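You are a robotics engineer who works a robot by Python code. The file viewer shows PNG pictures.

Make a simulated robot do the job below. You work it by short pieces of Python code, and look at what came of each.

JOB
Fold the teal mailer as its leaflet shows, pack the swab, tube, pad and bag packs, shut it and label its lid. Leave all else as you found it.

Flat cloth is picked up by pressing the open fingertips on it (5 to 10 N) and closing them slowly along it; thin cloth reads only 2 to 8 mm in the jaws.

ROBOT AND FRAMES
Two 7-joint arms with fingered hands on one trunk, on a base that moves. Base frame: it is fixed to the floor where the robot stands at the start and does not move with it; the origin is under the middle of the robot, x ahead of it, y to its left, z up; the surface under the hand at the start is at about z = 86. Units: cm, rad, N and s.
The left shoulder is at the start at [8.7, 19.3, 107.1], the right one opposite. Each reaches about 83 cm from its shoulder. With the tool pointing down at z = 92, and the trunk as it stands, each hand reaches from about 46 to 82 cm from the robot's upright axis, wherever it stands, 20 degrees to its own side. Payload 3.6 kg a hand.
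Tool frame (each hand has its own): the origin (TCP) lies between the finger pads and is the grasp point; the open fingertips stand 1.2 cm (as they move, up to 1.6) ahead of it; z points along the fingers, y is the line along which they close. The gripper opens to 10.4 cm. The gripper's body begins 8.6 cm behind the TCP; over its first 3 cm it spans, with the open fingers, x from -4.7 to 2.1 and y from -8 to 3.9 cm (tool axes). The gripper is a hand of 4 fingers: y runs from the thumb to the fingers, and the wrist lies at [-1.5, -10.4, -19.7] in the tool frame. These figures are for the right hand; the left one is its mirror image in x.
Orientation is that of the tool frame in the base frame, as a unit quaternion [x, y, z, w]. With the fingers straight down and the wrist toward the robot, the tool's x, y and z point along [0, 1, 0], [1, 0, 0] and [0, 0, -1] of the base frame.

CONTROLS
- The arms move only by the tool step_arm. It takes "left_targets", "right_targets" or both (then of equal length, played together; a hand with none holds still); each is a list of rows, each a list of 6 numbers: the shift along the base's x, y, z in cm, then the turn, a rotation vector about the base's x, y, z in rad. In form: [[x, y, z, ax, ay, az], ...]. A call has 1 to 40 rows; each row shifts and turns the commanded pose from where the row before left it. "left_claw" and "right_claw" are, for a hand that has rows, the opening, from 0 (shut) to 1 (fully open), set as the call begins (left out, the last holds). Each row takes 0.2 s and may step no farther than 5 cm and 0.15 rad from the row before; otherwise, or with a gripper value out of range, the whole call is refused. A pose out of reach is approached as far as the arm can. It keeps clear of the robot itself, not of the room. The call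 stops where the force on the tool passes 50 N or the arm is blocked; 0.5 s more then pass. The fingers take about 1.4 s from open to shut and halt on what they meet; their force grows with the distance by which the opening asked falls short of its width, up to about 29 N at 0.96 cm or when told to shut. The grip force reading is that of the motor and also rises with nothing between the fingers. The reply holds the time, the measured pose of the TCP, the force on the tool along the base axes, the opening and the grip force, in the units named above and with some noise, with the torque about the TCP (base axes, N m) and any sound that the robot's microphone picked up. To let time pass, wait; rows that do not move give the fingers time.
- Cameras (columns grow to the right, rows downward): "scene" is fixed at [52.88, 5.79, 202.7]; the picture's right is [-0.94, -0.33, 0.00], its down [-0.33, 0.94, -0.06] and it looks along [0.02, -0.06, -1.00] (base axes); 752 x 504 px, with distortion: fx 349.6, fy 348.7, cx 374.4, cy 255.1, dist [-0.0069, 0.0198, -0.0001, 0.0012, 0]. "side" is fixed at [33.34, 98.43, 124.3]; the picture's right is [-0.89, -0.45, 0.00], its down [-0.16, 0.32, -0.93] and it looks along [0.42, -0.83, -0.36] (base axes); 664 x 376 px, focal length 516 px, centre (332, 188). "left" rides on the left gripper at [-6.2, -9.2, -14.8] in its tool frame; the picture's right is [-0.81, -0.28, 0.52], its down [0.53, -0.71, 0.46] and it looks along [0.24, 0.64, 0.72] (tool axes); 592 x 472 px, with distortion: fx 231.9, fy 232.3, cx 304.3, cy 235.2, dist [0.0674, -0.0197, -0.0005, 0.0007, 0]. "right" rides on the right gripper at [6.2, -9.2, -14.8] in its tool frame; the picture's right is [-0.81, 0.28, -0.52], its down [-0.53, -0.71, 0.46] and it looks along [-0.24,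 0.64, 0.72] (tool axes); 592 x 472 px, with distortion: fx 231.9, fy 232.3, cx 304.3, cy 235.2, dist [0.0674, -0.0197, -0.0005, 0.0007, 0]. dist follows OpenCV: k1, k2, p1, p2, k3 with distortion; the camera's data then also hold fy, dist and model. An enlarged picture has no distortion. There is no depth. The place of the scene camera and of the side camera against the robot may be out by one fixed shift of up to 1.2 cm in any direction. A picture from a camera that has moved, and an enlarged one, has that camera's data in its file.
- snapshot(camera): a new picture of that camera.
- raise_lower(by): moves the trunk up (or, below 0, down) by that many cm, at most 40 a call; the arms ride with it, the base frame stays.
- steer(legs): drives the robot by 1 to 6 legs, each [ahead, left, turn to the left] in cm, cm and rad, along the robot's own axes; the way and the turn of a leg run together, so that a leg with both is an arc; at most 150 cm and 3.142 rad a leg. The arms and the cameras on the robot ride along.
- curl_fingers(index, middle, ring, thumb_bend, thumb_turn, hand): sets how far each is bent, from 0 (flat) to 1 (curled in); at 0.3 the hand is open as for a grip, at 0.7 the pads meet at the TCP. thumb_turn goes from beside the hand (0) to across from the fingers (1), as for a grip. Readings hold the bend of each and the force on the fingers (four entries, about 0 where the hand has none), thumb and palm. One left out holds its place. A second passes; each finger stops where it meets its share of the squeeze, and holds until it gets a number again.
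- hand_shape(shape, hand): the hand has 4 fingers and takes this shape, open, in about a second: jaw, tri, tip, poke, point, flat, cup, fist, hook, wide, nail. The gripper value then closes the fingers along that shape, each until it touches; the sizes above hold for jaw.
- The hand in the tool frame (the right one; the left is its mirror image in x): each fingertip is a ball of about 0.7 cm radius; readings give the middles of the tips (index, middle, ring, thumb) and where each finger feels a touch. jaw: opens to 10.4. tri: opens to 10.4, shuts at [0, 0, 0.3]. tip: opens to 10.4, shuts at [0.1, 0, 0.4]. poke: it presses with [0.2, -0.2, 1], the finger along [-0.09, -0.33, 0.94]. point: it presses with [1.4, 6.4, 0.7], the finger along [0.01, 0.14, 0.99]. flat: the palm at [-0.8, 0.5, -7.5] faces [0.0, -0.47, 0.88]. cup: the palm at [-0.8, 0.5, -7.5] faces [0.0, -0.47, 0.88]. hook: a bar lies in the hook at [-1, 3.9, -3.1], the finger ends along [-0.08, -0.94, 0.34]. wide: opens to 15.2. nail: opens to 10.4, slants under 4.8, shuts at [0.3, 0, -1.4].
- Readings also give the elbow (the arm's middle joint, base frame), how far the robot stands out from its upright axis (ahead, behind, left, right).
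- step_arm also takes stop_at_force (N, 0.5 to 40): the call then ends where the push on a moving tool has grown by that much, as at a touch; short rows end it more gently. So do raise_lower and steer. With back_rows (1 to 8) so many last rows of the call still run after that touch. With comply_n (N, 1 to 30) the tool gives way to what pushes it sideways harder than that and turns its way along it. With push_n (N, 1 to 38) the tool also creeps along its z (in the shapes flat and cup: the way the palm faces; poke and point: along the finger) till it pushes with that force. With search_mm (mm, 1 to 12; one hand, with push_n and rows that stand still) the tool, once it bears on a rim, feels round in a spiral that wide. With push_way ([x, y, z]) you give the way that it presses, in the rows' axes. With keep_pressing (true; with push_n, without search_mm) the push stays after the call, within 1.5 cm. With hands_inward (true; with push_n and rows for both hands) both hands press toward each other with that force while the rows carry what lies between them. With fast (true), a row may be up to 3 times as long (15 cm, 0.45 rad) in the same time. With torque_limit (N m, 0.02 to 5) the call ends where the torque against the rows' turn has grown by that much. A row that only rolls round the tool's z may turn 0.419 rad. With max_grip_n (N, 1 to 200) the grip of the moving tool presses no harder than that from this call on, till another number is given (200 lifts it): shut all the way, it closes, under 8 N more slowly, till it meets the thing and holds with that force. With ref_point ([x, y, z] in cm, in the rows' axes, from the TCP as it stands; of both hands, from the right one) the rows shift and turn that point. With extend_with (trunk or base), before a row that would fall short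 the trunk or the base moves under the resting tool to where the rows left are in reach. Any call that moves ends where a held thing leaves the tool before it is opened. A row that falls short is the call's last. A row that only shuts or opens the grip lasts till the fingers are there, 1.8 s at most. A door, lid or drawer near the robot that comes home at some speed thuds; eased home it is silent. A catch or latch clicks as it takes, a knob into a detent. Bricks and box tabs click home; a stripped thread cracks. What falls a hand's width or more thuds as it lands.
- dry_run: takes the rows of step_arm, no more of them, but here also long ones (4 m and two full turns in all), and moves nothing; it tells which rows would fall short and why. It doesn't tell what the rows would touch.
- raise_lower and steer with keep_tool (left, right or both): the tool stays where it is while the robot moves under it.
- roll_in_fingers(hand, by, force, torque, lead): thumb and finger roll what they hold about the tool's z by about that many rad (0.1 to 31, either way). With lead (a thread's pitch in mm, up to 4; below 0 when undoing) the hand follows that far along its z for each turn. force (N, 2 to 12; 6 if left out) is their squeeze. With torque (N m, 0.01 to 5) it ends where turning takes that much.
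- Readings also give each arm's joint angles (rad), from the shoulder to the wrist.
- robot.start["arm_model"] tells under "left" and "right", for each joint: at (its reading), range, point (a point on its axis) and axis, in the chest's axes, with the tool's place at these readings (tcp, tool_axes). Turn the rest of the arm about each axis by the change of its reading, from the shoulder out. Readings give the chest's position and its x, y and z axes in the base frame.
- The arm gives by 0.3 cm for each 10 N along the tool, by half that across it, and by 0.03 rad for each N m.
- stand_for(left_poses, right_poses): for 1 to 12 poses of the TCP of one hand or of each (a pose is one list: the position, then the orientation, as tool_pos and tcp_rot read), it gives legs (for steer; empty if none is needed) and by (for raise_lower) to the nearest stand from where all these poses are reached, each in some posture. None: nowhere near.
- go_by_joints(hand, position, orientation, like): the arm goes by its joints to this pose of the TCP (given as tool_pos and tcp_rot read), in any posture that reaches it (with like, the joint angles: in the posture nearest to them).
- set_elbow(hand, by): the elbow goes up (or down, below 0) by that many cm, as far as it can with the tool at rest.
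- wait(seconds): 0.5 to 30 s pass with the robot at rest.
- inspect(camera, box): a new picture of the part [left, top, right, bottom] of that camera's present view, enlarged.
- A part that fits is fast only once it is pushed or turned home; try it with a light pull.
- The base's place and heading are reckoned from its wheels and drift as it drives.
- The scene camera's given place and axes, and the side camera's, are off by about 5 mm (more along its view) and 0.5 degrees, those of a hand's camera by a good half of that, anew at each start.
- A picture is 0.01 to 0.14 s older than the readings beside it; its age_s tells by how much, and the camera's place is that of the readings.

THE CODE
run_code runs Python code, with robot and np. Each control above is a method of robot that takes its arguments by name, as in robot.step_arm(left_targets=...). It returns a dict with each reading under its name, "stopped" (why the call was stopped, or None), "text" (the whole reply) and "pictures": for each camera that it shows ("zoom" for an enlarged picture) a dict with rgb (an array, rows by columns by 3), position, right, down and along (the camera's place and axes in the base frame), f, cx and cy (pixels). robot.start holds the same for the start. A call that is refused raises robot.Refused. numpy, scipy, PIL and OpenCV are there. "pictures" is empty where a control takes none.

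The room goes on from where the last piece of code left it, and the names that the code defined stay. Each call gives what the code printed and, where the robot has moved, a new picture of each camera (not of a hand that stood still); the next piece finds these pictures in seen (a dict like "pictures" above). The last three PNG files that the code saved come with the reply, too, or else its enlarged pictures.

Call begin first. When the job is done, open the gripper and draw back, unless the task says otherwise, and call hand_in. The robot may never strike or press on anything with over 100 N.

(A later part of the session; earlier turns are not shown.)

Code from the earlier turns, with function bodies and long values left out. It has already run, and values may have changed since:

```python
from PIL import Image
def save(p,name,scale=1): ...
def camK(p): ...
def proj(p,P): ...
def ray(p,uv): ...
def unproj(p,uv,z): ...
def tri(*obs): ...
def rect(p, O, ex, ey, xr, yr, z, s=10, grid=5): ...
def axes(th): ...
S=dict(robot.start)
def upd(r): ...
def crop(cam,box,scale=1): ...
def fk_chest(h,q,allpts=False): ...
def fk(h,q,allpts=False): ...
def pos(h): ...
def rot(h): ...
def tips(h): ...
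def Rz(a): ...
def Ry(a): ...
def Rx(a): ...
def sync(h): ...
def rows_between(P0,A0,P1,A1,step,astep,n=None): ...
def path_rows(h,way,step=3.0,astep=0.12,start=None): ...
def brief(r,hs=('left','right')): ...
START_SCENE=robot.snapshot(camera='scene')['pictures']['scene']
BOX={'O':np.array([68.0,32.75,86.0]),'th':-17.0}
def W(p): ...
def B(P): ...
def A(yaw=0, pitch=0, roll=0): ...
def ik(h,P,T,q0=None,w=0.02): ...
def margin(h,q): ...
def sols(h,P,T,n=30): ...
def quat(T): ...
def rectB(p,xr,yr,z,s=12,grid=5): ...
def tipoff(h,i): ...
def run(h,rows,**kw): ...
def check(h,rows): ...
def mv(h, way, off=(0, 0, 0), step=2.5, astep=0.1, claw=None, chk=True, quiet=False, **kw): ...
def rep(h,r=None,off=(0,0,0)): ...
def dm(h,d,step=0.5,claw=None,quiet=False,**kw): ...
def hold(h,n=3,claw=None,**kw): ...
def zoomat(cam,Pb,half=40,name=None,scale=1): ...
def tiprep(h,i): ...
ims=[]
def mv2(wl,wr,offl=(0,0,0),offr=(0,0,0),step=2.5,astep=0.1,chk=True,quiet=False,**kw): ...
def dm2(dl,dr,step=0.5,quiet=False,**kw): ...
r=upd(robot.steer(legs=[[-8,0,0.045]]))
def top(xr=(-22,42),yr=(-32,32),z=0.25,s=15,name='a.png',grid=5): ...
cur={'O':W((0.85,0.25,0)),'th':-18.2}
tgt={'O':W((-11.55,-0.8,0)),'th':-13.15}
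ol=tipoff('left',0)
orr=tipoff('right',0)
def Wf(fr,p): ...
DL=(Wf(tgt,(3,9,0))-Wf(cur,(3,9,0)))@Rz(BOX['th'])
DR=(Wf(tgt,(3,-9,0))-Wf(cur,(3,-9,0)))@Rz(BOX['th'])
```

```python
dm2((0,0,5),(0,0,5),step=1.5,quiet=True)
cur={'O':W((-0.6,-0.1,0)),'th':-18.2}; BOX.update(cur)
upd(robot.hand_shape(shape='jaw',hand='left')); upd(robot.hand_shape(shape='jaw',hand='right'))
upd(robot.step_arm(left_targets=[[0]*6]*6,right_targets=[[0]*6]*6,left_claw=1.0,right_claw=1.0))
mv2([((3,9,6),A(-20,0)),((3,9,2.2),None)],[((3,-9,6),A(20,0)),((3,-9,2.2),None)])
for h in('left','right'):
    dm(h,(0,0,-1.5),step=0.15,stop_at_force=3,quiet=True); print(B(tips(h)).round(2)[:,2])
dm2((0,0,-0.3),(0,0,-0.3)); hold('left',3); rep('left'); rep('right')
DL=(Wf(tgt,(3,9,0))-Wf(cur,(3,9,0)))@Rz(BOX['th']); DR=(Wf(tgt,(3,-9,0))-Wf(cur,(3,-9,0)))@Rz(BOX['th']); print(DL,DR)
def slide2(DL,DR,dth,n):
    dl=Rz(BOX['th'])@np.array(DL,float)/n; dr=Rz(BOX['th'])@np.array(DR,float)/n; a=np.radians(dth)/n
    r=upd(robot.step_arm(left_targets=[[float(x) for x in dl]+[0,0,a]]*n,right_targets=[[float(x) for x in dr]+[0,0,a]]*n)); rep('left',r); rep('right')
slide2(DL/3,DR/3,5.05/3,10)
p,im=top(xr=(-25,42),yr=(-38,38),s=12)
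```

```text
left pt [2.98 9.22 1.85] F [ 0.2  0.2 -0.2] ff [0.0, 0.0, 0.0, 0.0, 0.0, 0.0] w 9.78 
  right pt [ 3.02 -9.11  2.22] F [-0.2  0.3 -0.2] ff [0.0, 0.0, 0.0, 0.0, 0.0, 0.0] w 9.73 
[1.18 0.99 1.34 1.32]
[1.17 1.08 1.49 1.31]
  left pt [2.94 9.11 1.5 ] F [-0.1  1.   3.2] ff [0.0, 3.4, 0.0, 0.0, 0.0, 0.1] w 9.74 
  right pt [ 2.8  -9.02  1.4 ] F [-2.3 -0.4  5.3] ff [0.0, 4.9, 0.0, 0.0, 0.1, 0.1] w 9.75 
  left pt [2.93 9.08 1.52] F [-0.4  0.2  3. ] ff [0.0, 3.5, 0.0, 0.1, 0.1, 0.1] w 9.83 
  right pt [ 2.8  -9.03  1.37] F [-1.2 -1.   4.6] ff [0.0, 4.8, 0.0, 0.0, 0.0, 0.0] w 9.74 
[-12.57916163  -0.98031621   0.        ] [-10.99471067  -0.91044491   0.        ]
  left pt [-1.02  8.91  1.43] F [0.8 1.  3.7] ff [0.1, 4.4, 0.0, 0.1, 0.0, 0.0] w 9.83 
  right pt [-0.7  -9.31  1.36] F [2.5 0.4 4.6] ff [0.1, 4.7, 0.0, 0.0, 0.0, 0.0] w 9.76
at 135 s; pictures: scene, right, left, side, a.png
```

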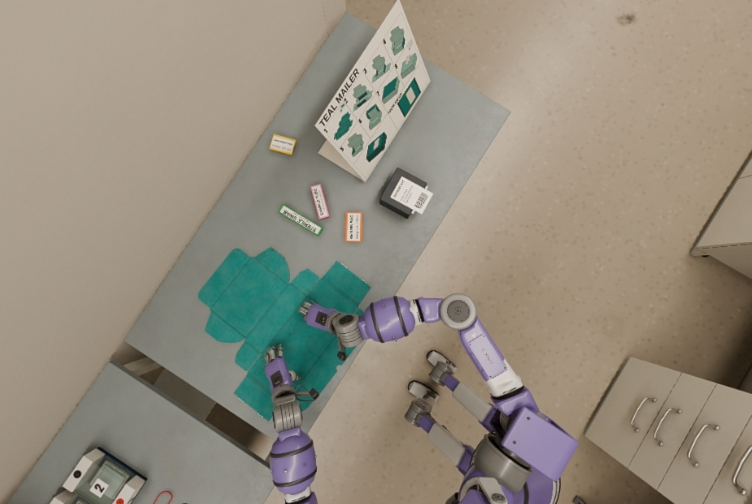

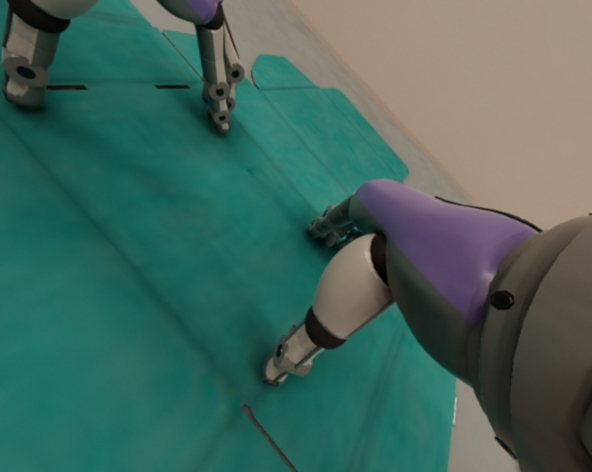

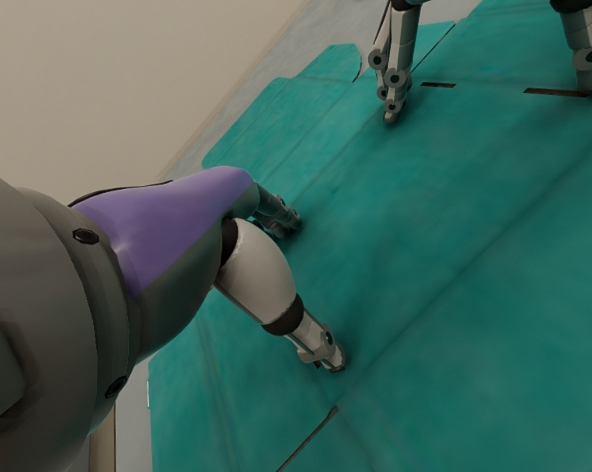

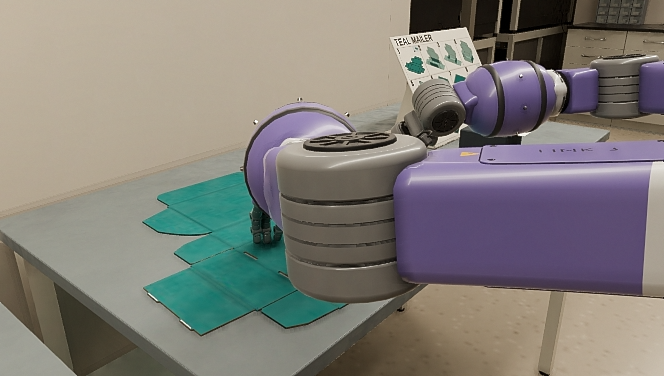

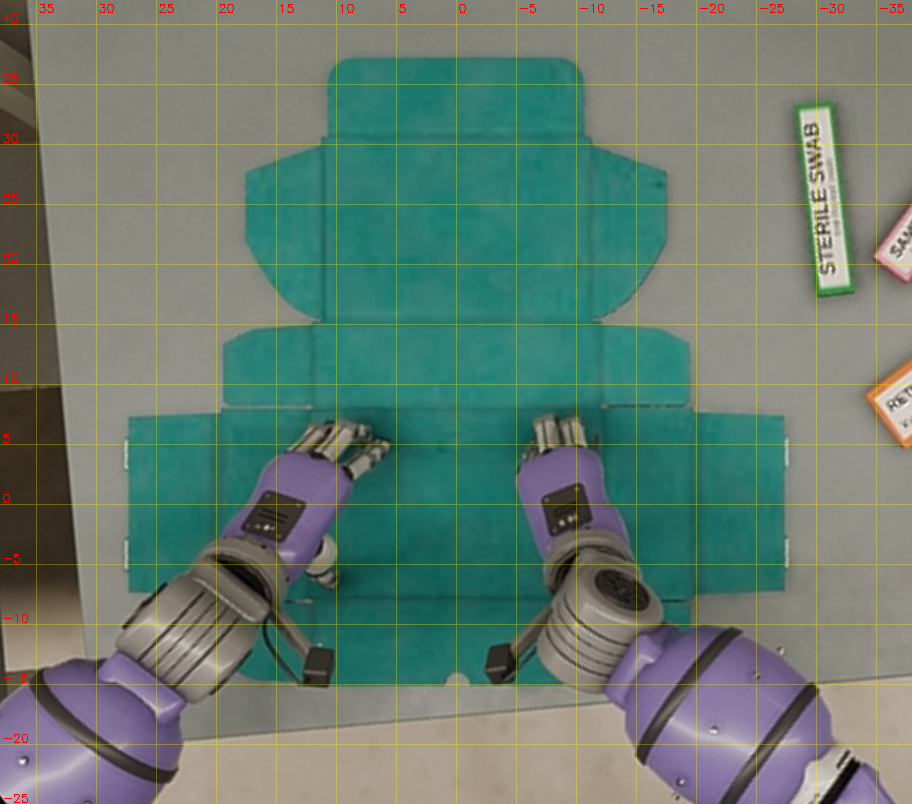

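```python
r=hold('left',2); print([l for l in r['text'].split('\n') if 'touch' in l or 'fingertips' in l])
z=zoomat('right',tuple(B(tips('left')[1])+[0,0,1]),35,'b.png')
dm2((0,0,8),(0,0,8),step=1.5,quiet=True)
mv2([((2,8,14),A(0,0))],[((6,-16,8),A(80,25))])
ims=[]; FB={}
for b in [0.0,0.15,0.3,0.45,0.6,0.8]:
    upd(robot.curl_fingers(index=b,middle=1.0,ring=1.0,thumb_bend=0.2,thumb_turn=1.0,hand='left')); hold('left',6)
    print(b,S['left_bend'],S['left_fingertips']); FB[b]=S['left_fingertips']
    z=zoomat('right',(4,8,17),95); ims.append(z['rgb'][:,40:-40])
Image.fromarray(np.vstack([np.hstack(ims[:3]),np.hstack(ims[3:])]).astype(np.uint8)).save('a.png')
```

```text
['left_fingertips: [[-0.6, 5.83, 0.29], [1.07, 5.93, 0.33], [2.75, 5.99, 0.13], [-0.01, -5.98, 0.13]]', 'left_touch: [-, [0.88, 6.23, 1.13], -, -]', 'right_fingertips: [[0.5, 5.7, 0.3], [-1.12, 5.78, 0.42], [-2.82, 5.91, -0.03], [0.07, -5.94, 0.14]]', 'right_touch: [-, [-1.03, 6.09, 1.18], -, -]']
NOT RUN: right hand would fall short: row 11, 12 (row 11: the arm is stretched; short by 0.5 cm and 0.035 rad; the last pose is in reach with the trunk moved by -20.0 cm; with extend_with the robot looks for a place from which the rows are in reach)
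Traceback (most recent call last):
  File "code25", line 5, in <module>
    mv2([((2,8,14),A(0,0))],[((6,-16,8),A(80,25))])
    ~~~^^^^^^^^^^^^^^^^^^^^^^^^^^^^^^^^^^^^^^^^^^^^
  File "code21", line 16, in mv2
    if 'every row' not in t: print('NOT RUN:',t); raise RuntimeError('reach')
                                                  ^^^^^^^^^^^^^^^^^^^^^^^^^^^
RuntimeError: reach
at 140 s; pictures: scene, right, left, side, b.png
```

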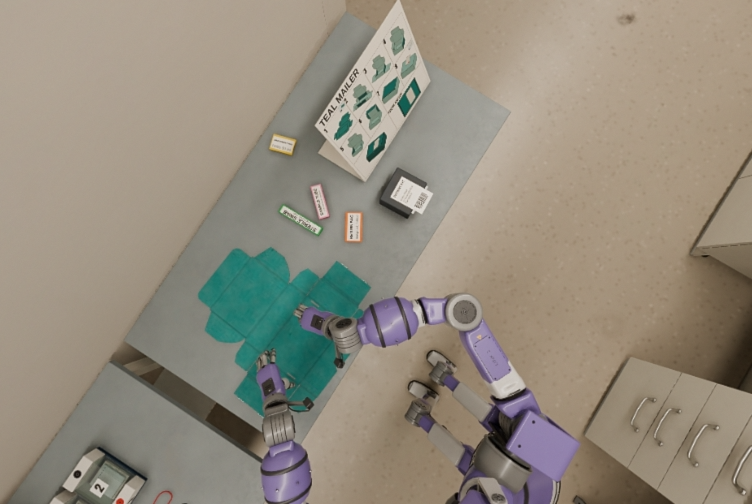

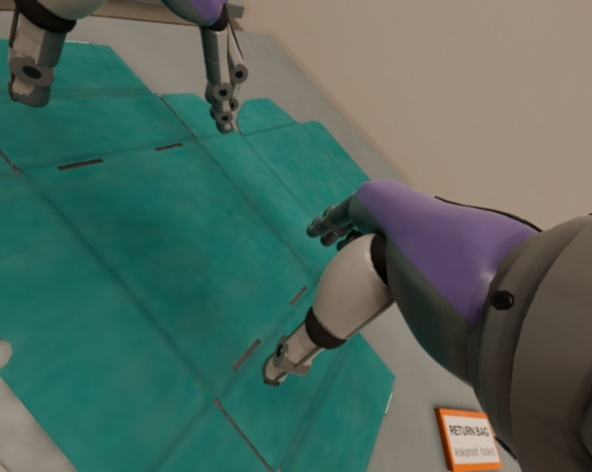

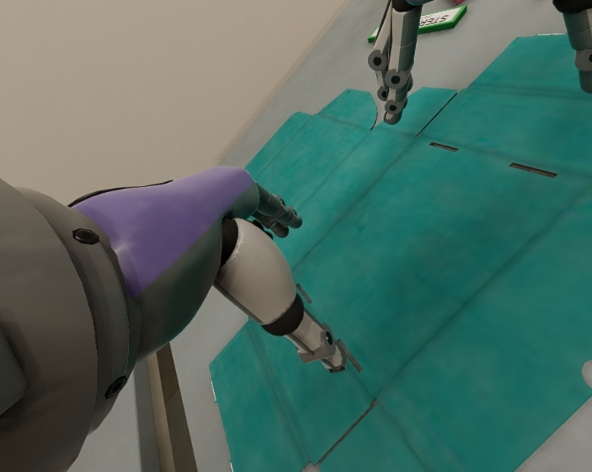

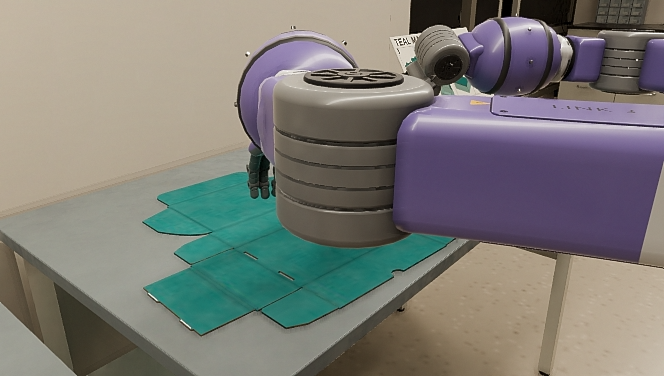

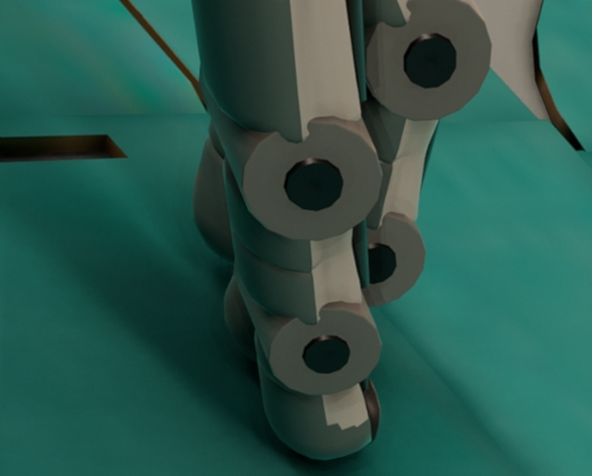

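```python
mv2([((-2,6,14),A(-10,0))],[((-2,-16,12),A(55,25))])
ims=[]; FB={}
for b in [0.0,0.15,0.3,0.45,0.6,0.8]:
    upd(robot.curl_fingers(index=b,middle=1.0,ring=1.0,thumb_bend=0.2,thumb_turn=1.0,hand='left')); hold('left',6)
    print(b,S['left_bend'],S['left_fingertips']); FB[b]=S['left_fingertips']
    z=zoomat('right',(0,6,17),85); ims.append(z['rgb'][:,40:-40])
Image.fromarray(np.vstack([np.hstack(ims[:3]),np.hstack(ims[3:])]).astype(np.uint8)).save('a.png')
```

```text
left pt [-1.94  6.   14.02] F [-0.8 -0.2  0.5] ff [0.0, 0.0, 0.0, 0.0, 0.0, 0.0] w 9.79 
  right pt [ -1.83 -16.03  11.89] F [-0.1 -0.7  0.5] ff [0.0, 0.1, 0.0, 0.0, 0.1, 0.0] w 9.74 
0.0 [0.0, 0.96, 0.92, 0.23, 0.96] [[-1.11, 9.61, -2.25], [0.88, -1.37, -5.1], [2.26, -2.17, -4.79], [-0.07, -6.81, -0.22]]
0.15 [0.16, 1.0, 1.0, 0.09, 0.97] [[-0.82, 7.58, -0.54], [0.96, -0.74, -5.69], [2.48, -1.03, -6.27], [-0.14, -6.66, -0.15]]
0.3 [0.3, 1.0, 1.0, 0.08, 0.97] [[-0.53, 5.72, 0.38], [0.96, -0.74, -5.69], [2.48, -1.03, -6.27], [-0.14, -6.66, -0.15]]
0.45 [0.45, 1.0, 1.0, 0.25, 0.97] [[-0.57, 3.97, 0.42], [0.96, -0.74, -5.69], [2.48, -1.03, -6.27], [-0.08, -6.84, -0.26]]
0.6 [0.59, 1.0, 1.0, 0.26, 0.97] [[-0.66, 2.03, 0.32], [0.96, -0.74, -5.69], [2.48, -1.03, -6.27], [-0.08, -6.68, -0.08]]
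0.8 [0.8, 1.0, 1.0, 0.28, 0.98] [[-0.5, -1.17, -1.43], [0.96, -0.74, -5.69], [2.48, -1.03, -6.27], [-0.08, -6.68, -0.08]]
at 162 s; pictures: scene, right, left, side, a.png
```

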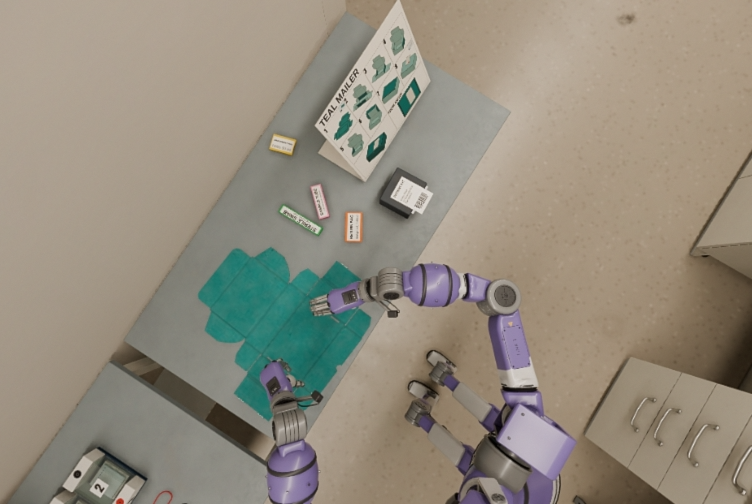

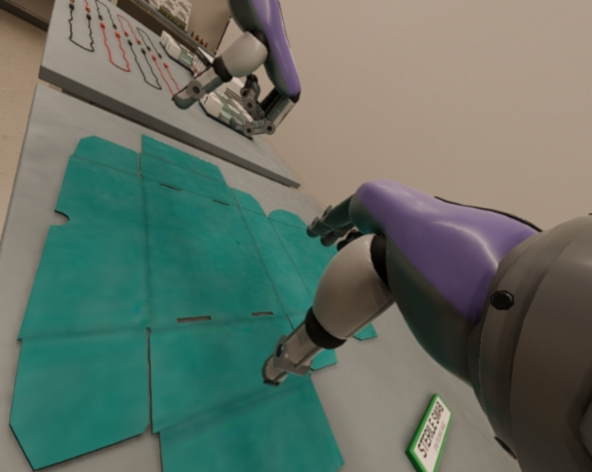

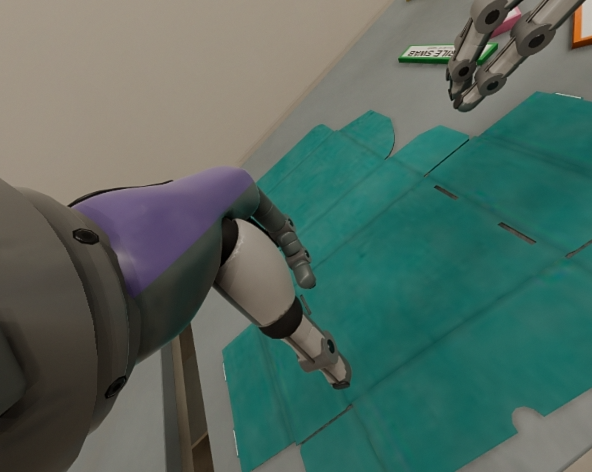

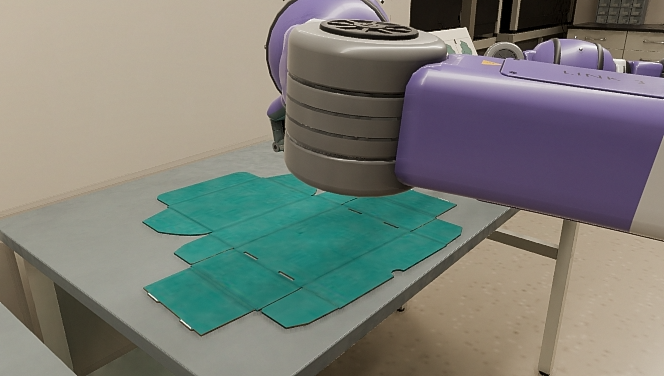

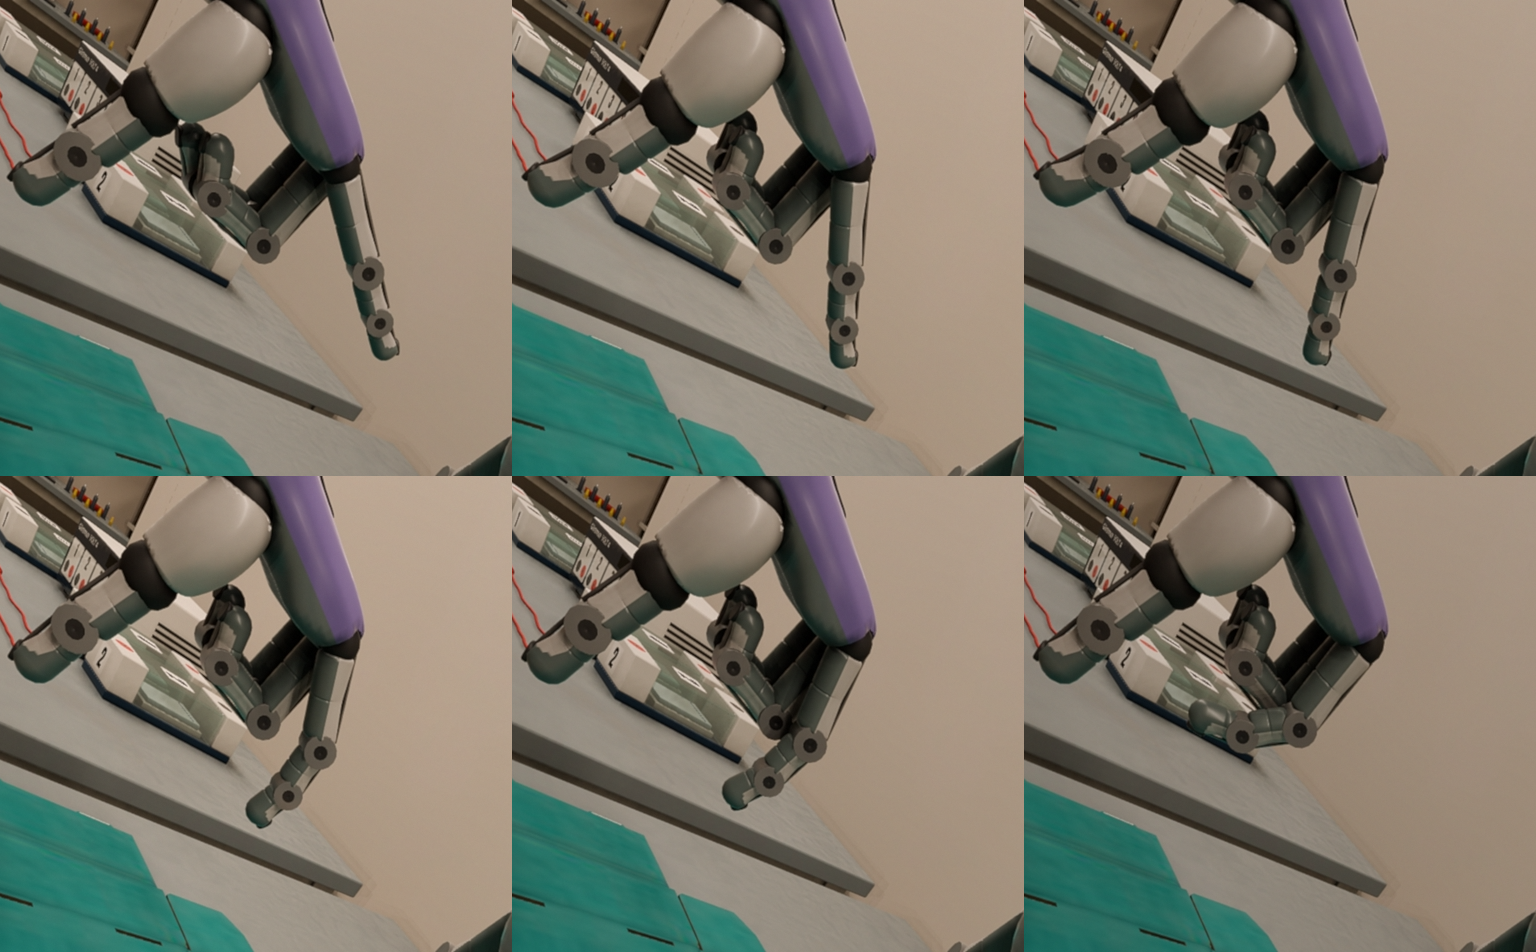

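```python
def curl(h,**kw):
    r=upd(robot.curl_fingers(hand=h,**kw)); 
    for i in range(3):
        a=np.array(S[h+'_fingertips']); hold(h,3)
        if np.abs(np.array(S[h+'_fingertips'])-a).max()<0.3: break
    return r
def paddle(h,b=0.12):
    curl(h,index=b+0.02,middle=b-0.03 if b>0.03 else 0,ring=b,thumb_bend=0.7,thumb_turn=0.0); print(h,S[h+'_bend'],S[h+'_fingertips'])
upd(robot.hand_shape(shape='jaw',hand='left'))
paddle('left'); paddle('right')
z=zoomat('right',(0,6,17),95); z2=zoomat('left',tuple(B(pos('right'))+[0,0,3]),95)
Image.fromarray(np.hstack([z['rgb'],z2['rgb']]).astype(np.uint8)).save('a.png')
```

```text
left [0.14, 0.09, 0.12, 0.34, 0.14] [[-0.88, 8.0, -0.93], [1.11, 9.43, -0.95], [3.07, 8.35, -1.07], [-9.45, 0.94, -6.12]]
right [0.14, 0.09, 0.12, 0.34, 0.16] [[0.86, 8.12, -0.92], [-1.14, 9.38, -0.74], [-3.04, 8.38, -1.14], [9.4, 0.86, -5.9]]
at 173 s; pictures: scene, right, left, side, a.png
```

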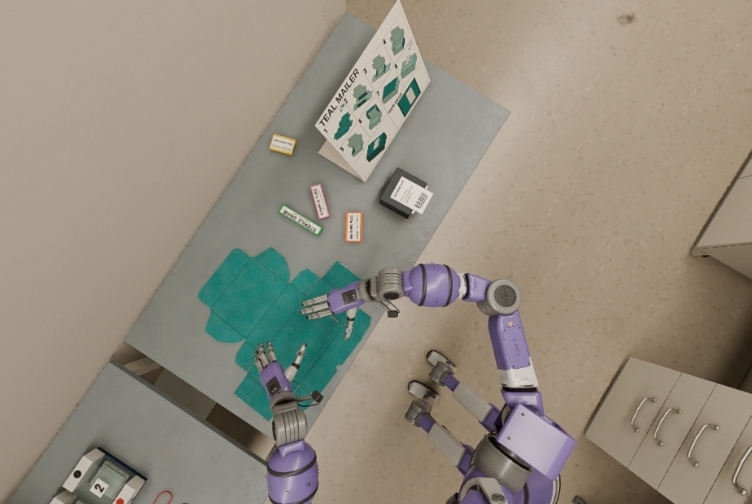

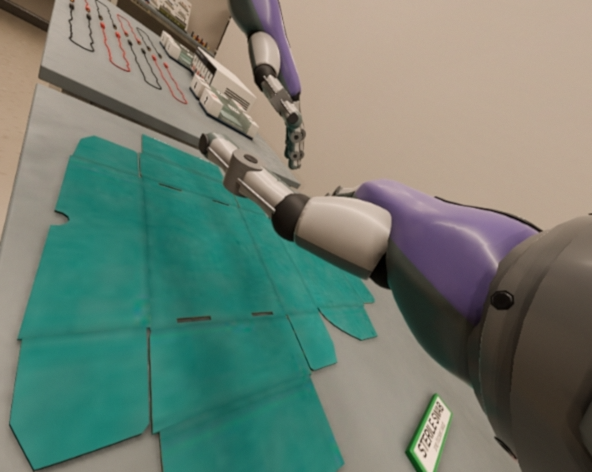

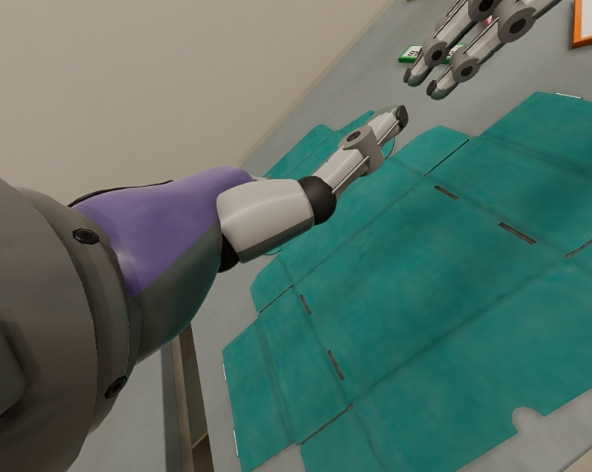

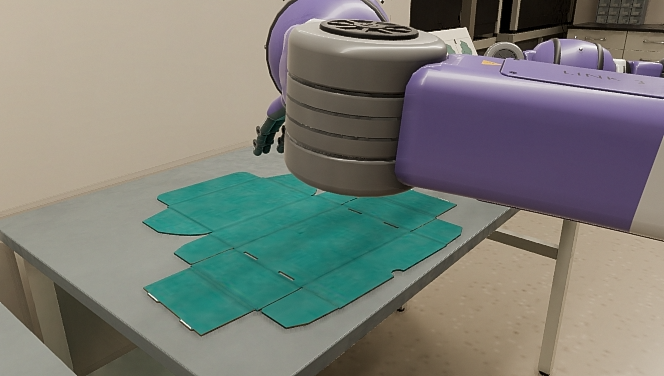

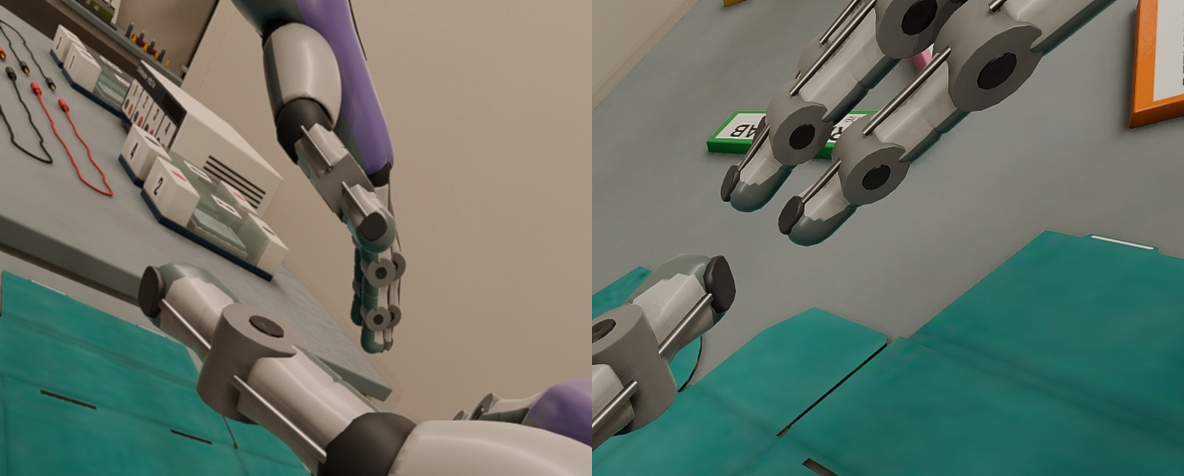

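```python
def shape(h,s,claw=None):
    r=upd(robot.hand_shape(shape=s,hand=h))
    for i in range(3):
        a=np.array(S[h+'_fingertips']); hold(h,3,claw=claw)
        if np.abs(np.array(S[h+'_fingertips'])-a).max()<0.3: break
    return r
def paddle(h,b=0.12):
    shape(h,'flat'); curl(h,index=b+0.02,middle=b-0.02 if b>0.02 else 0,ring=b+0.02); print(h,S[h+'_bend'],S[h+'_fingertips'])
paddle('left',0.15); paddle('right',0.15)
ol=tipoff('left',1); orr=tipoff('right',1)
mv2([((5,9,8),A(-20,0)),((5,9,2.0),None)],[((5,-9,8),A(20,0)),((5,-9,2.0),None)],ol,orr)
for h in('left','right'):
    dm(h,(0,0,-1.6),step=0.15,stop_at_force=2.5,quiet=True); print(B(tips(h)).round(2)[:,2])
dm2((0,0,-0.5),(0,0,-0.5)); r=hold('left',3); rep('left'); rep('right'); print([l for l in r['text'].split('\n') if 'touch' in l or 'fingertips' in l])
slide2(DL/3,DR/3,5.05/3,10)
p,im=top(xr=(-25,42),yr=(-38,38),s=12)
```

```text
left [0.17, 0.13, 0.16, 0.34, 0.06] [[-0.86, 7.69, -0.57], [1.09, 8.82, -0.51], [2.96, 7.8, -0.71], [-4.04, 5.64, -4.7]]
right [0.17, 0.13, 0.08, 0.33, 0.05] [[0.78, 7.72, -0.77], [-1.05, 8.82, -0.46], [-2.99, 8.61, -1.18], [3.99, 5.7, -4.65]]
  left pt [4.86 9.08 1.94] F [-0.3 -0.3 -1.1] ff [0.1, 0.1, 0.0, 0.1, 0.1, 0.0] w 4.06 
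  right pt [ 4.9  -9.12  2.01] F [ 0.8 -0.2 -0.3] ff [0.0, 0.0, 0.1, 0.0, 0.0, 0.0] w 4.06 
[1.03 0.83 1.17 5.13]
[1.26 0.84 1.69 5.17]
  left pt [-3.6  10.72  0.08] F [-1.3  0.3  4. ] ff [0.8, 2.7, 0.1, 0.1, 0.0, 0.1] w 4.07 
  right pt [ -3.85 -11.04   0.05] F [-0.3 -1.3  5.3] ff [4.0, 1.2, 0.1, 0.1, 0.1, 0.0] w 4.02 
  left pt [-3.62 10.83  0.05] F [ 0.3 -0.5  2.8] ff [2.0, 0.8, 0.5, 0.0, 0.0, 0.1] w 4.02 
  right pt [ -3.74 -11.2    0.04] F [1.5 0.3 4.8] ff [1.1, 3.5, 0.1, 0.0, 0.0, 0.0] w 4.03 
['left_fingertips: [[-0.79, 7.67, -0.68], [1.03, 9.05, -0.7], [2.96, 7.8, -0.71], [-4.04, 5.64, -4.7]]', 'left_touch: [[-0.83, 7.67, -0.17], [0.95, 8.9, -0.06], [2.97, 7.64, -0.08], -]', 'right_fingertips: [[0.78, 7.99, -0.81], [-1.06, 8.93, -0.64], [-3.01, 8.71, -1.16], [3.99, 5.7, -4.65]]', 'right_touch: [[0.81, 7.87, -0.19], [-1.16, 8.95, -0.23], -, -]']
  left pt [-7.73 10.47  0.06] F [ 1.4 -0.8  4.3] ff [1.9, 2.4, 0.0, 0.0, 0.1, 0.0] w 4.11 
  right pt [ -7.28 -11.24   0.07] F [ 2.2 -1.3  5.8] ff [1.0, 4.4, 0.0, 0.0, 0.1, 0.0] w 4.02
at 196 s; pictures: scene, right, left, side, a.png
```

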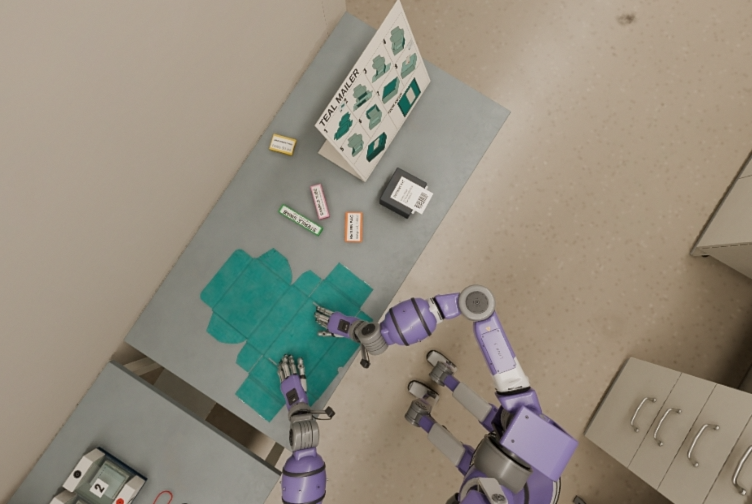

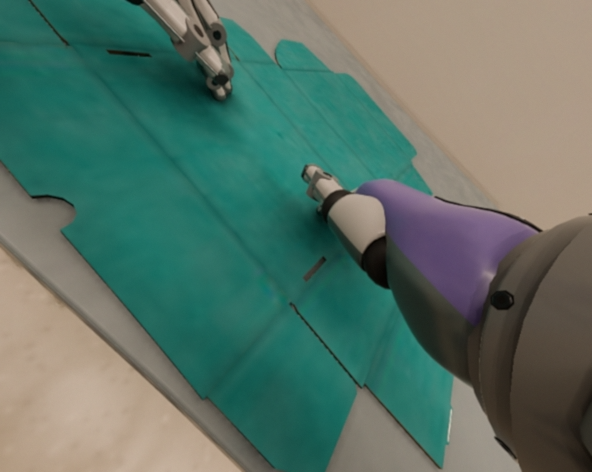

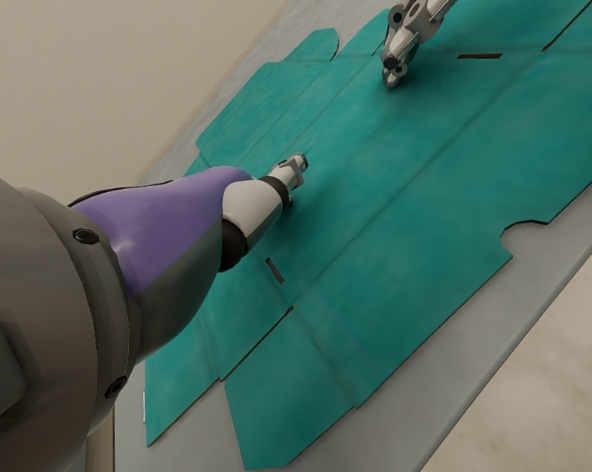

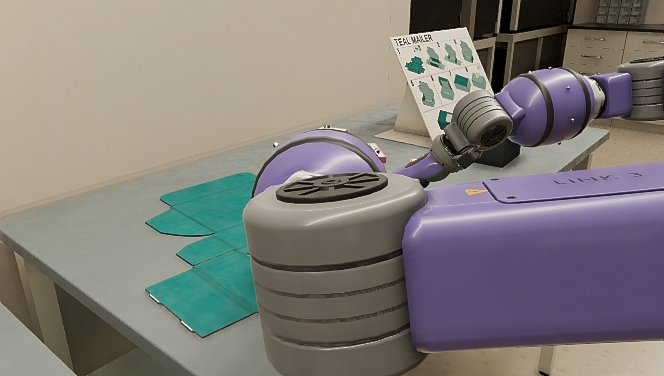

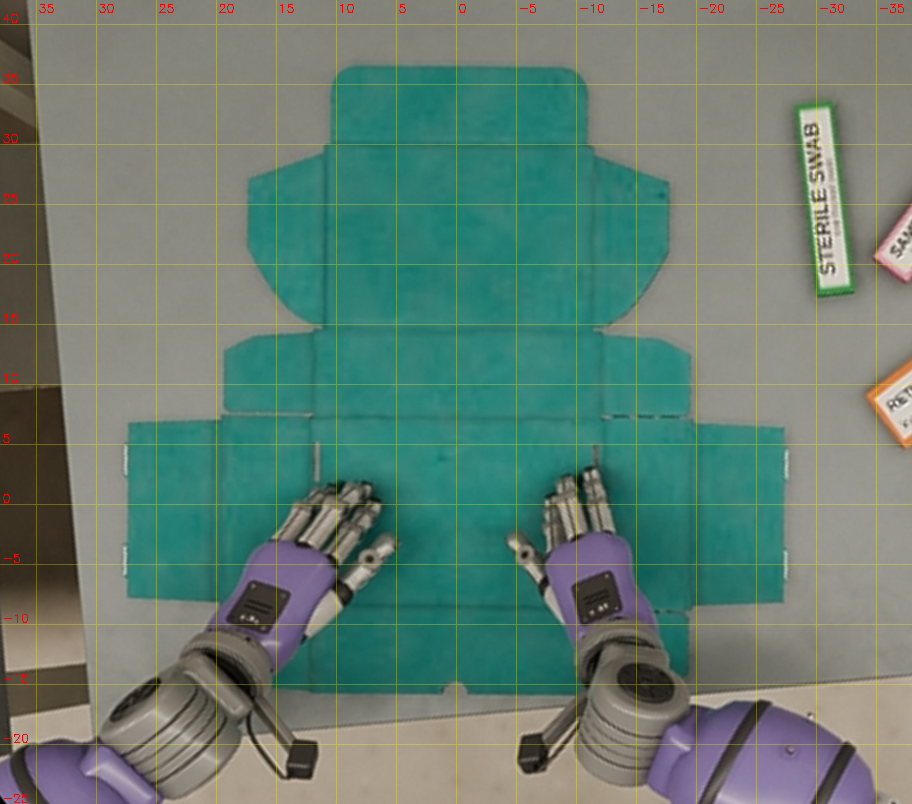

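```python
dm2((0,0,5),(0,0,5),step=1.5,quiet=True)
cur={'O':W((-0.8,0.0,0)),'th':-18.5}; BOX.update(cur)
shape('left','poke'); shape('right','poke')
ol=tipoff('left',0); orr=tipoff('right',0)
mv2([((9.6,23.5,6),A(-10,15)),((9.6,23.5,1.6),None)],[((9.6,-23.5,6),A(10,15)),((9.6,-23.5,1.6),None)],ol,orr)
for h in('left','right'):
    dm(h,(0,0,-1.4),step=0.15,stop_at_force=2.5,quiet=True); tiprep(h,0)
dm2((0,0,-0.15),(0,0,-0.15),quiet=True)
DL=(Wf(tgt,(8.2,23.5,0))-Wf(cur,(9.6,23.5,0)))@Rz(BOX['th']); DR=(Wf(tgt,(8.2,-23.5,0))-Wf(cur,(9.6,-23.5,0)))@Rz(BOX['th']); print(DL,DR)
slide2(DL*0.4,DR*0.4,0,14); tiprep('left',0); tiprep('right',0)
p,im=top(xr=(-25,42),yr=(-38,38),s=12)
```

```text
left pt [ 9.54 23.57  1.65] F [ 0.1  0.3 -0.4] ff [0.0, 0.0, 0.0, 0.0, 0.1, 0.0] w 0.0 
  right pt [  9.79 -23.73   1.46] F [-0.   0.4 -0.3] ff [0.0, 0.0, 0.0, 0.0, 0.0, 0.1] w 0.03 
   tip [ 9.74 23.7   0.77] F [0.  0.2 0. ] ff [0.0, 0.0, 0.0, 0.0, 0.0, 0.0]
   tip [  9.67 -23.83   0.81] F [0.3 0.1 0.6] ff [0.1, 0.1, 0.0, 0.0, 0.1, 0.0]
[-14.59565731  -0.60471439   0.        ] [-10.21340148  -0.39996878   0.        ]
  left pt [ 4.13 23.83  1.02] F [ 0.5 -1.2  3.4] ff [3.5, 0.0, 0.0, 0.0, 0.0, 0.0] w 0.0 
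  right pt [  5.8  -24.23   0.87] F [ 0.7 -0.1  1.9] ff [2.9, 0.1, 0.0, 0.0, 0.0, 0.0] w 0.03 
   tip [ 4.17 23.66  0.78] F [ 0.5 -1.2  3.4] ff [3.5, 0.0, 0.0, 0.0, 0.0, 0.0]
   tip [  6.07 -24.05   0.71] F [ 0.7 -0.1  1.9] ff [2.9, 0.1, 0.0, 0.0, 0.0, 0.0]
at 213 s; pictures: scene, right, left, side, a.png
```

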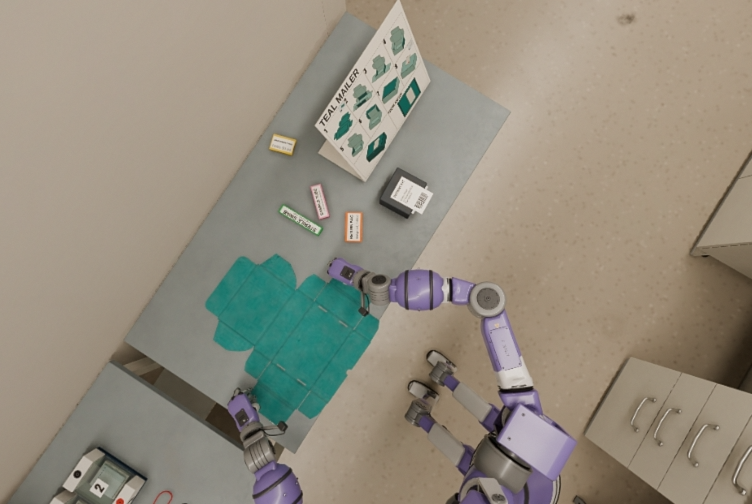

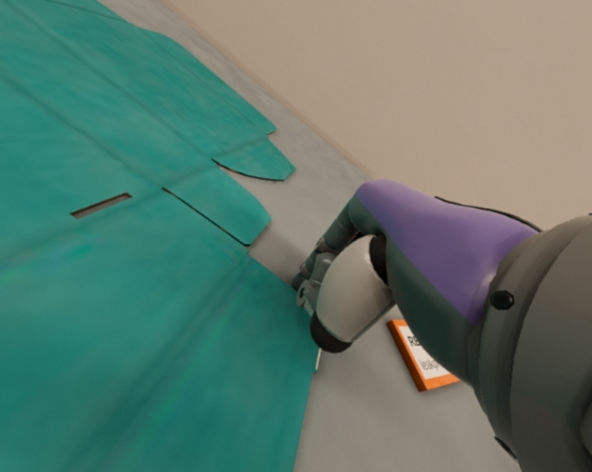

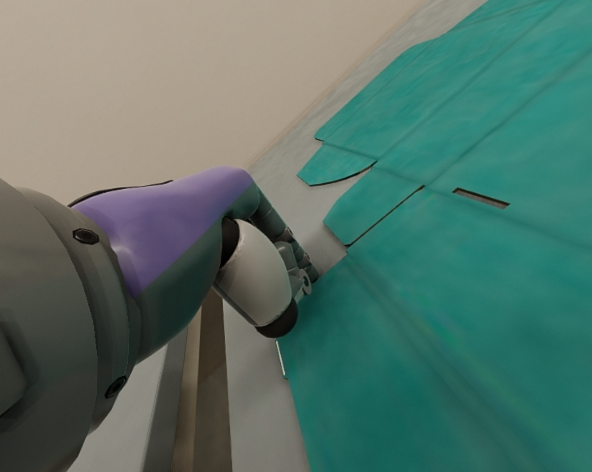

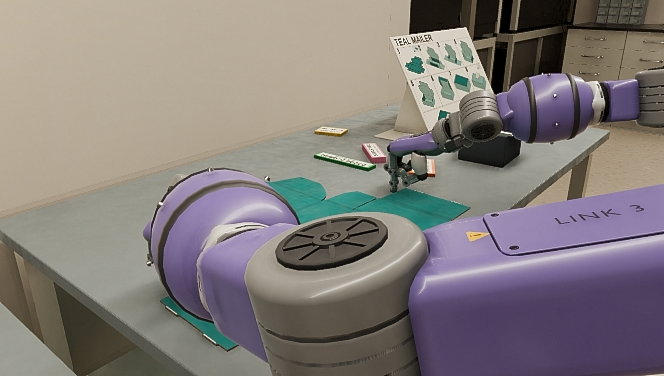

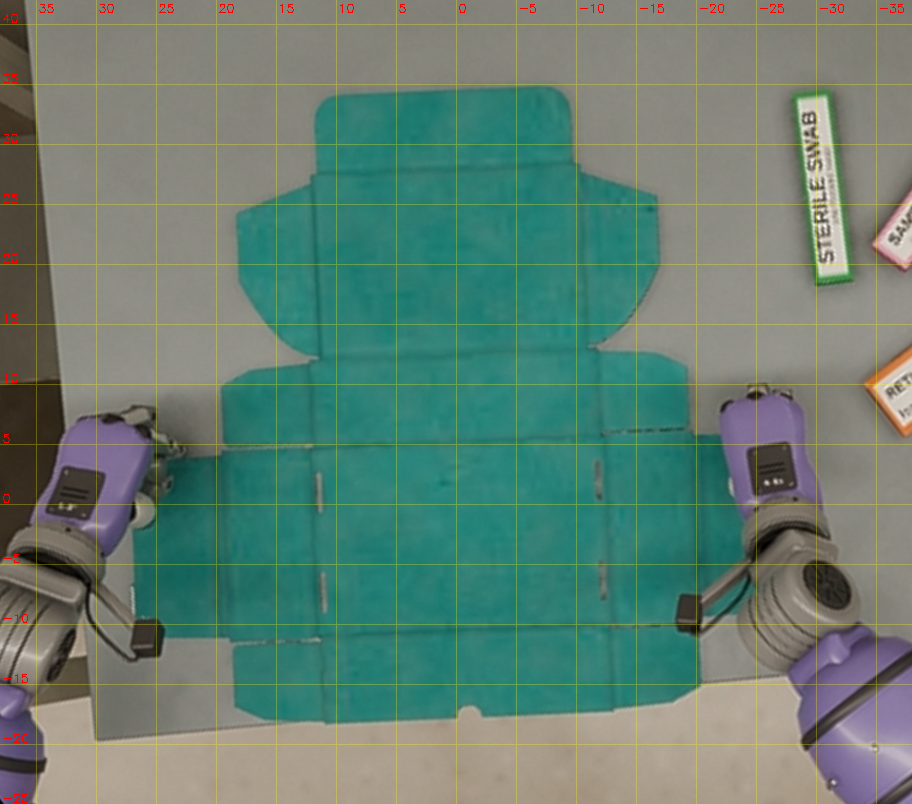

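```python
DL=B(Wf(tgt,(7.8,23.7,0)))-B(tips('left')[0]); DR=B(Wf(tgt,(7.8,-23.7,0)))-B(tips('right')[0]); DL[2]=0; DR[2]=0; print(DL,DR)
slide2(DL,DR,0,24); tiprep('left',0); tiprep('right',0)
dm2((0.5,0,0),(0.5,0,0),quiet=True); dm2((0,0,7),(0,0,7),step=1.5,quiet=True)
BOX.update(tgt); TAB=dict(tgt)
p,im=top(xr=(-22,42),yr=(-38,38),s=13)
```

```text
[-9.58543308 -0.60113128  0.        ] [-7.06202482 -0.08275026  0.        ]
  left pt [-5.59 23.    0.97] F [ 0.6 -0.1  4.1] ff [2.7, 0.0, 0.0, 0.0, 0.0, 0.0] w 0.0 
  right pt [ -1.33 -24.18   0.91] F [ 0.5 -1.1  3.2] ff [3.1, 0.1, 0.1, 0.0, 0.1, 0.1] w 0.03 
   tip [-5.56 22.82  0.71] F [ 0.6 -0.1  4.1] ff [2.7, 0.0, 0.0, 0.0, 0.0, 0.0]
   tip [ -0.98 -23.9    0.62] F [ 0.5 -1.1  3.2] ff [3.1, 0.1, 0.1, 0.0, 0.1, 0.1]
at 220 s; pictures: scene, right, left, side, a.png
```

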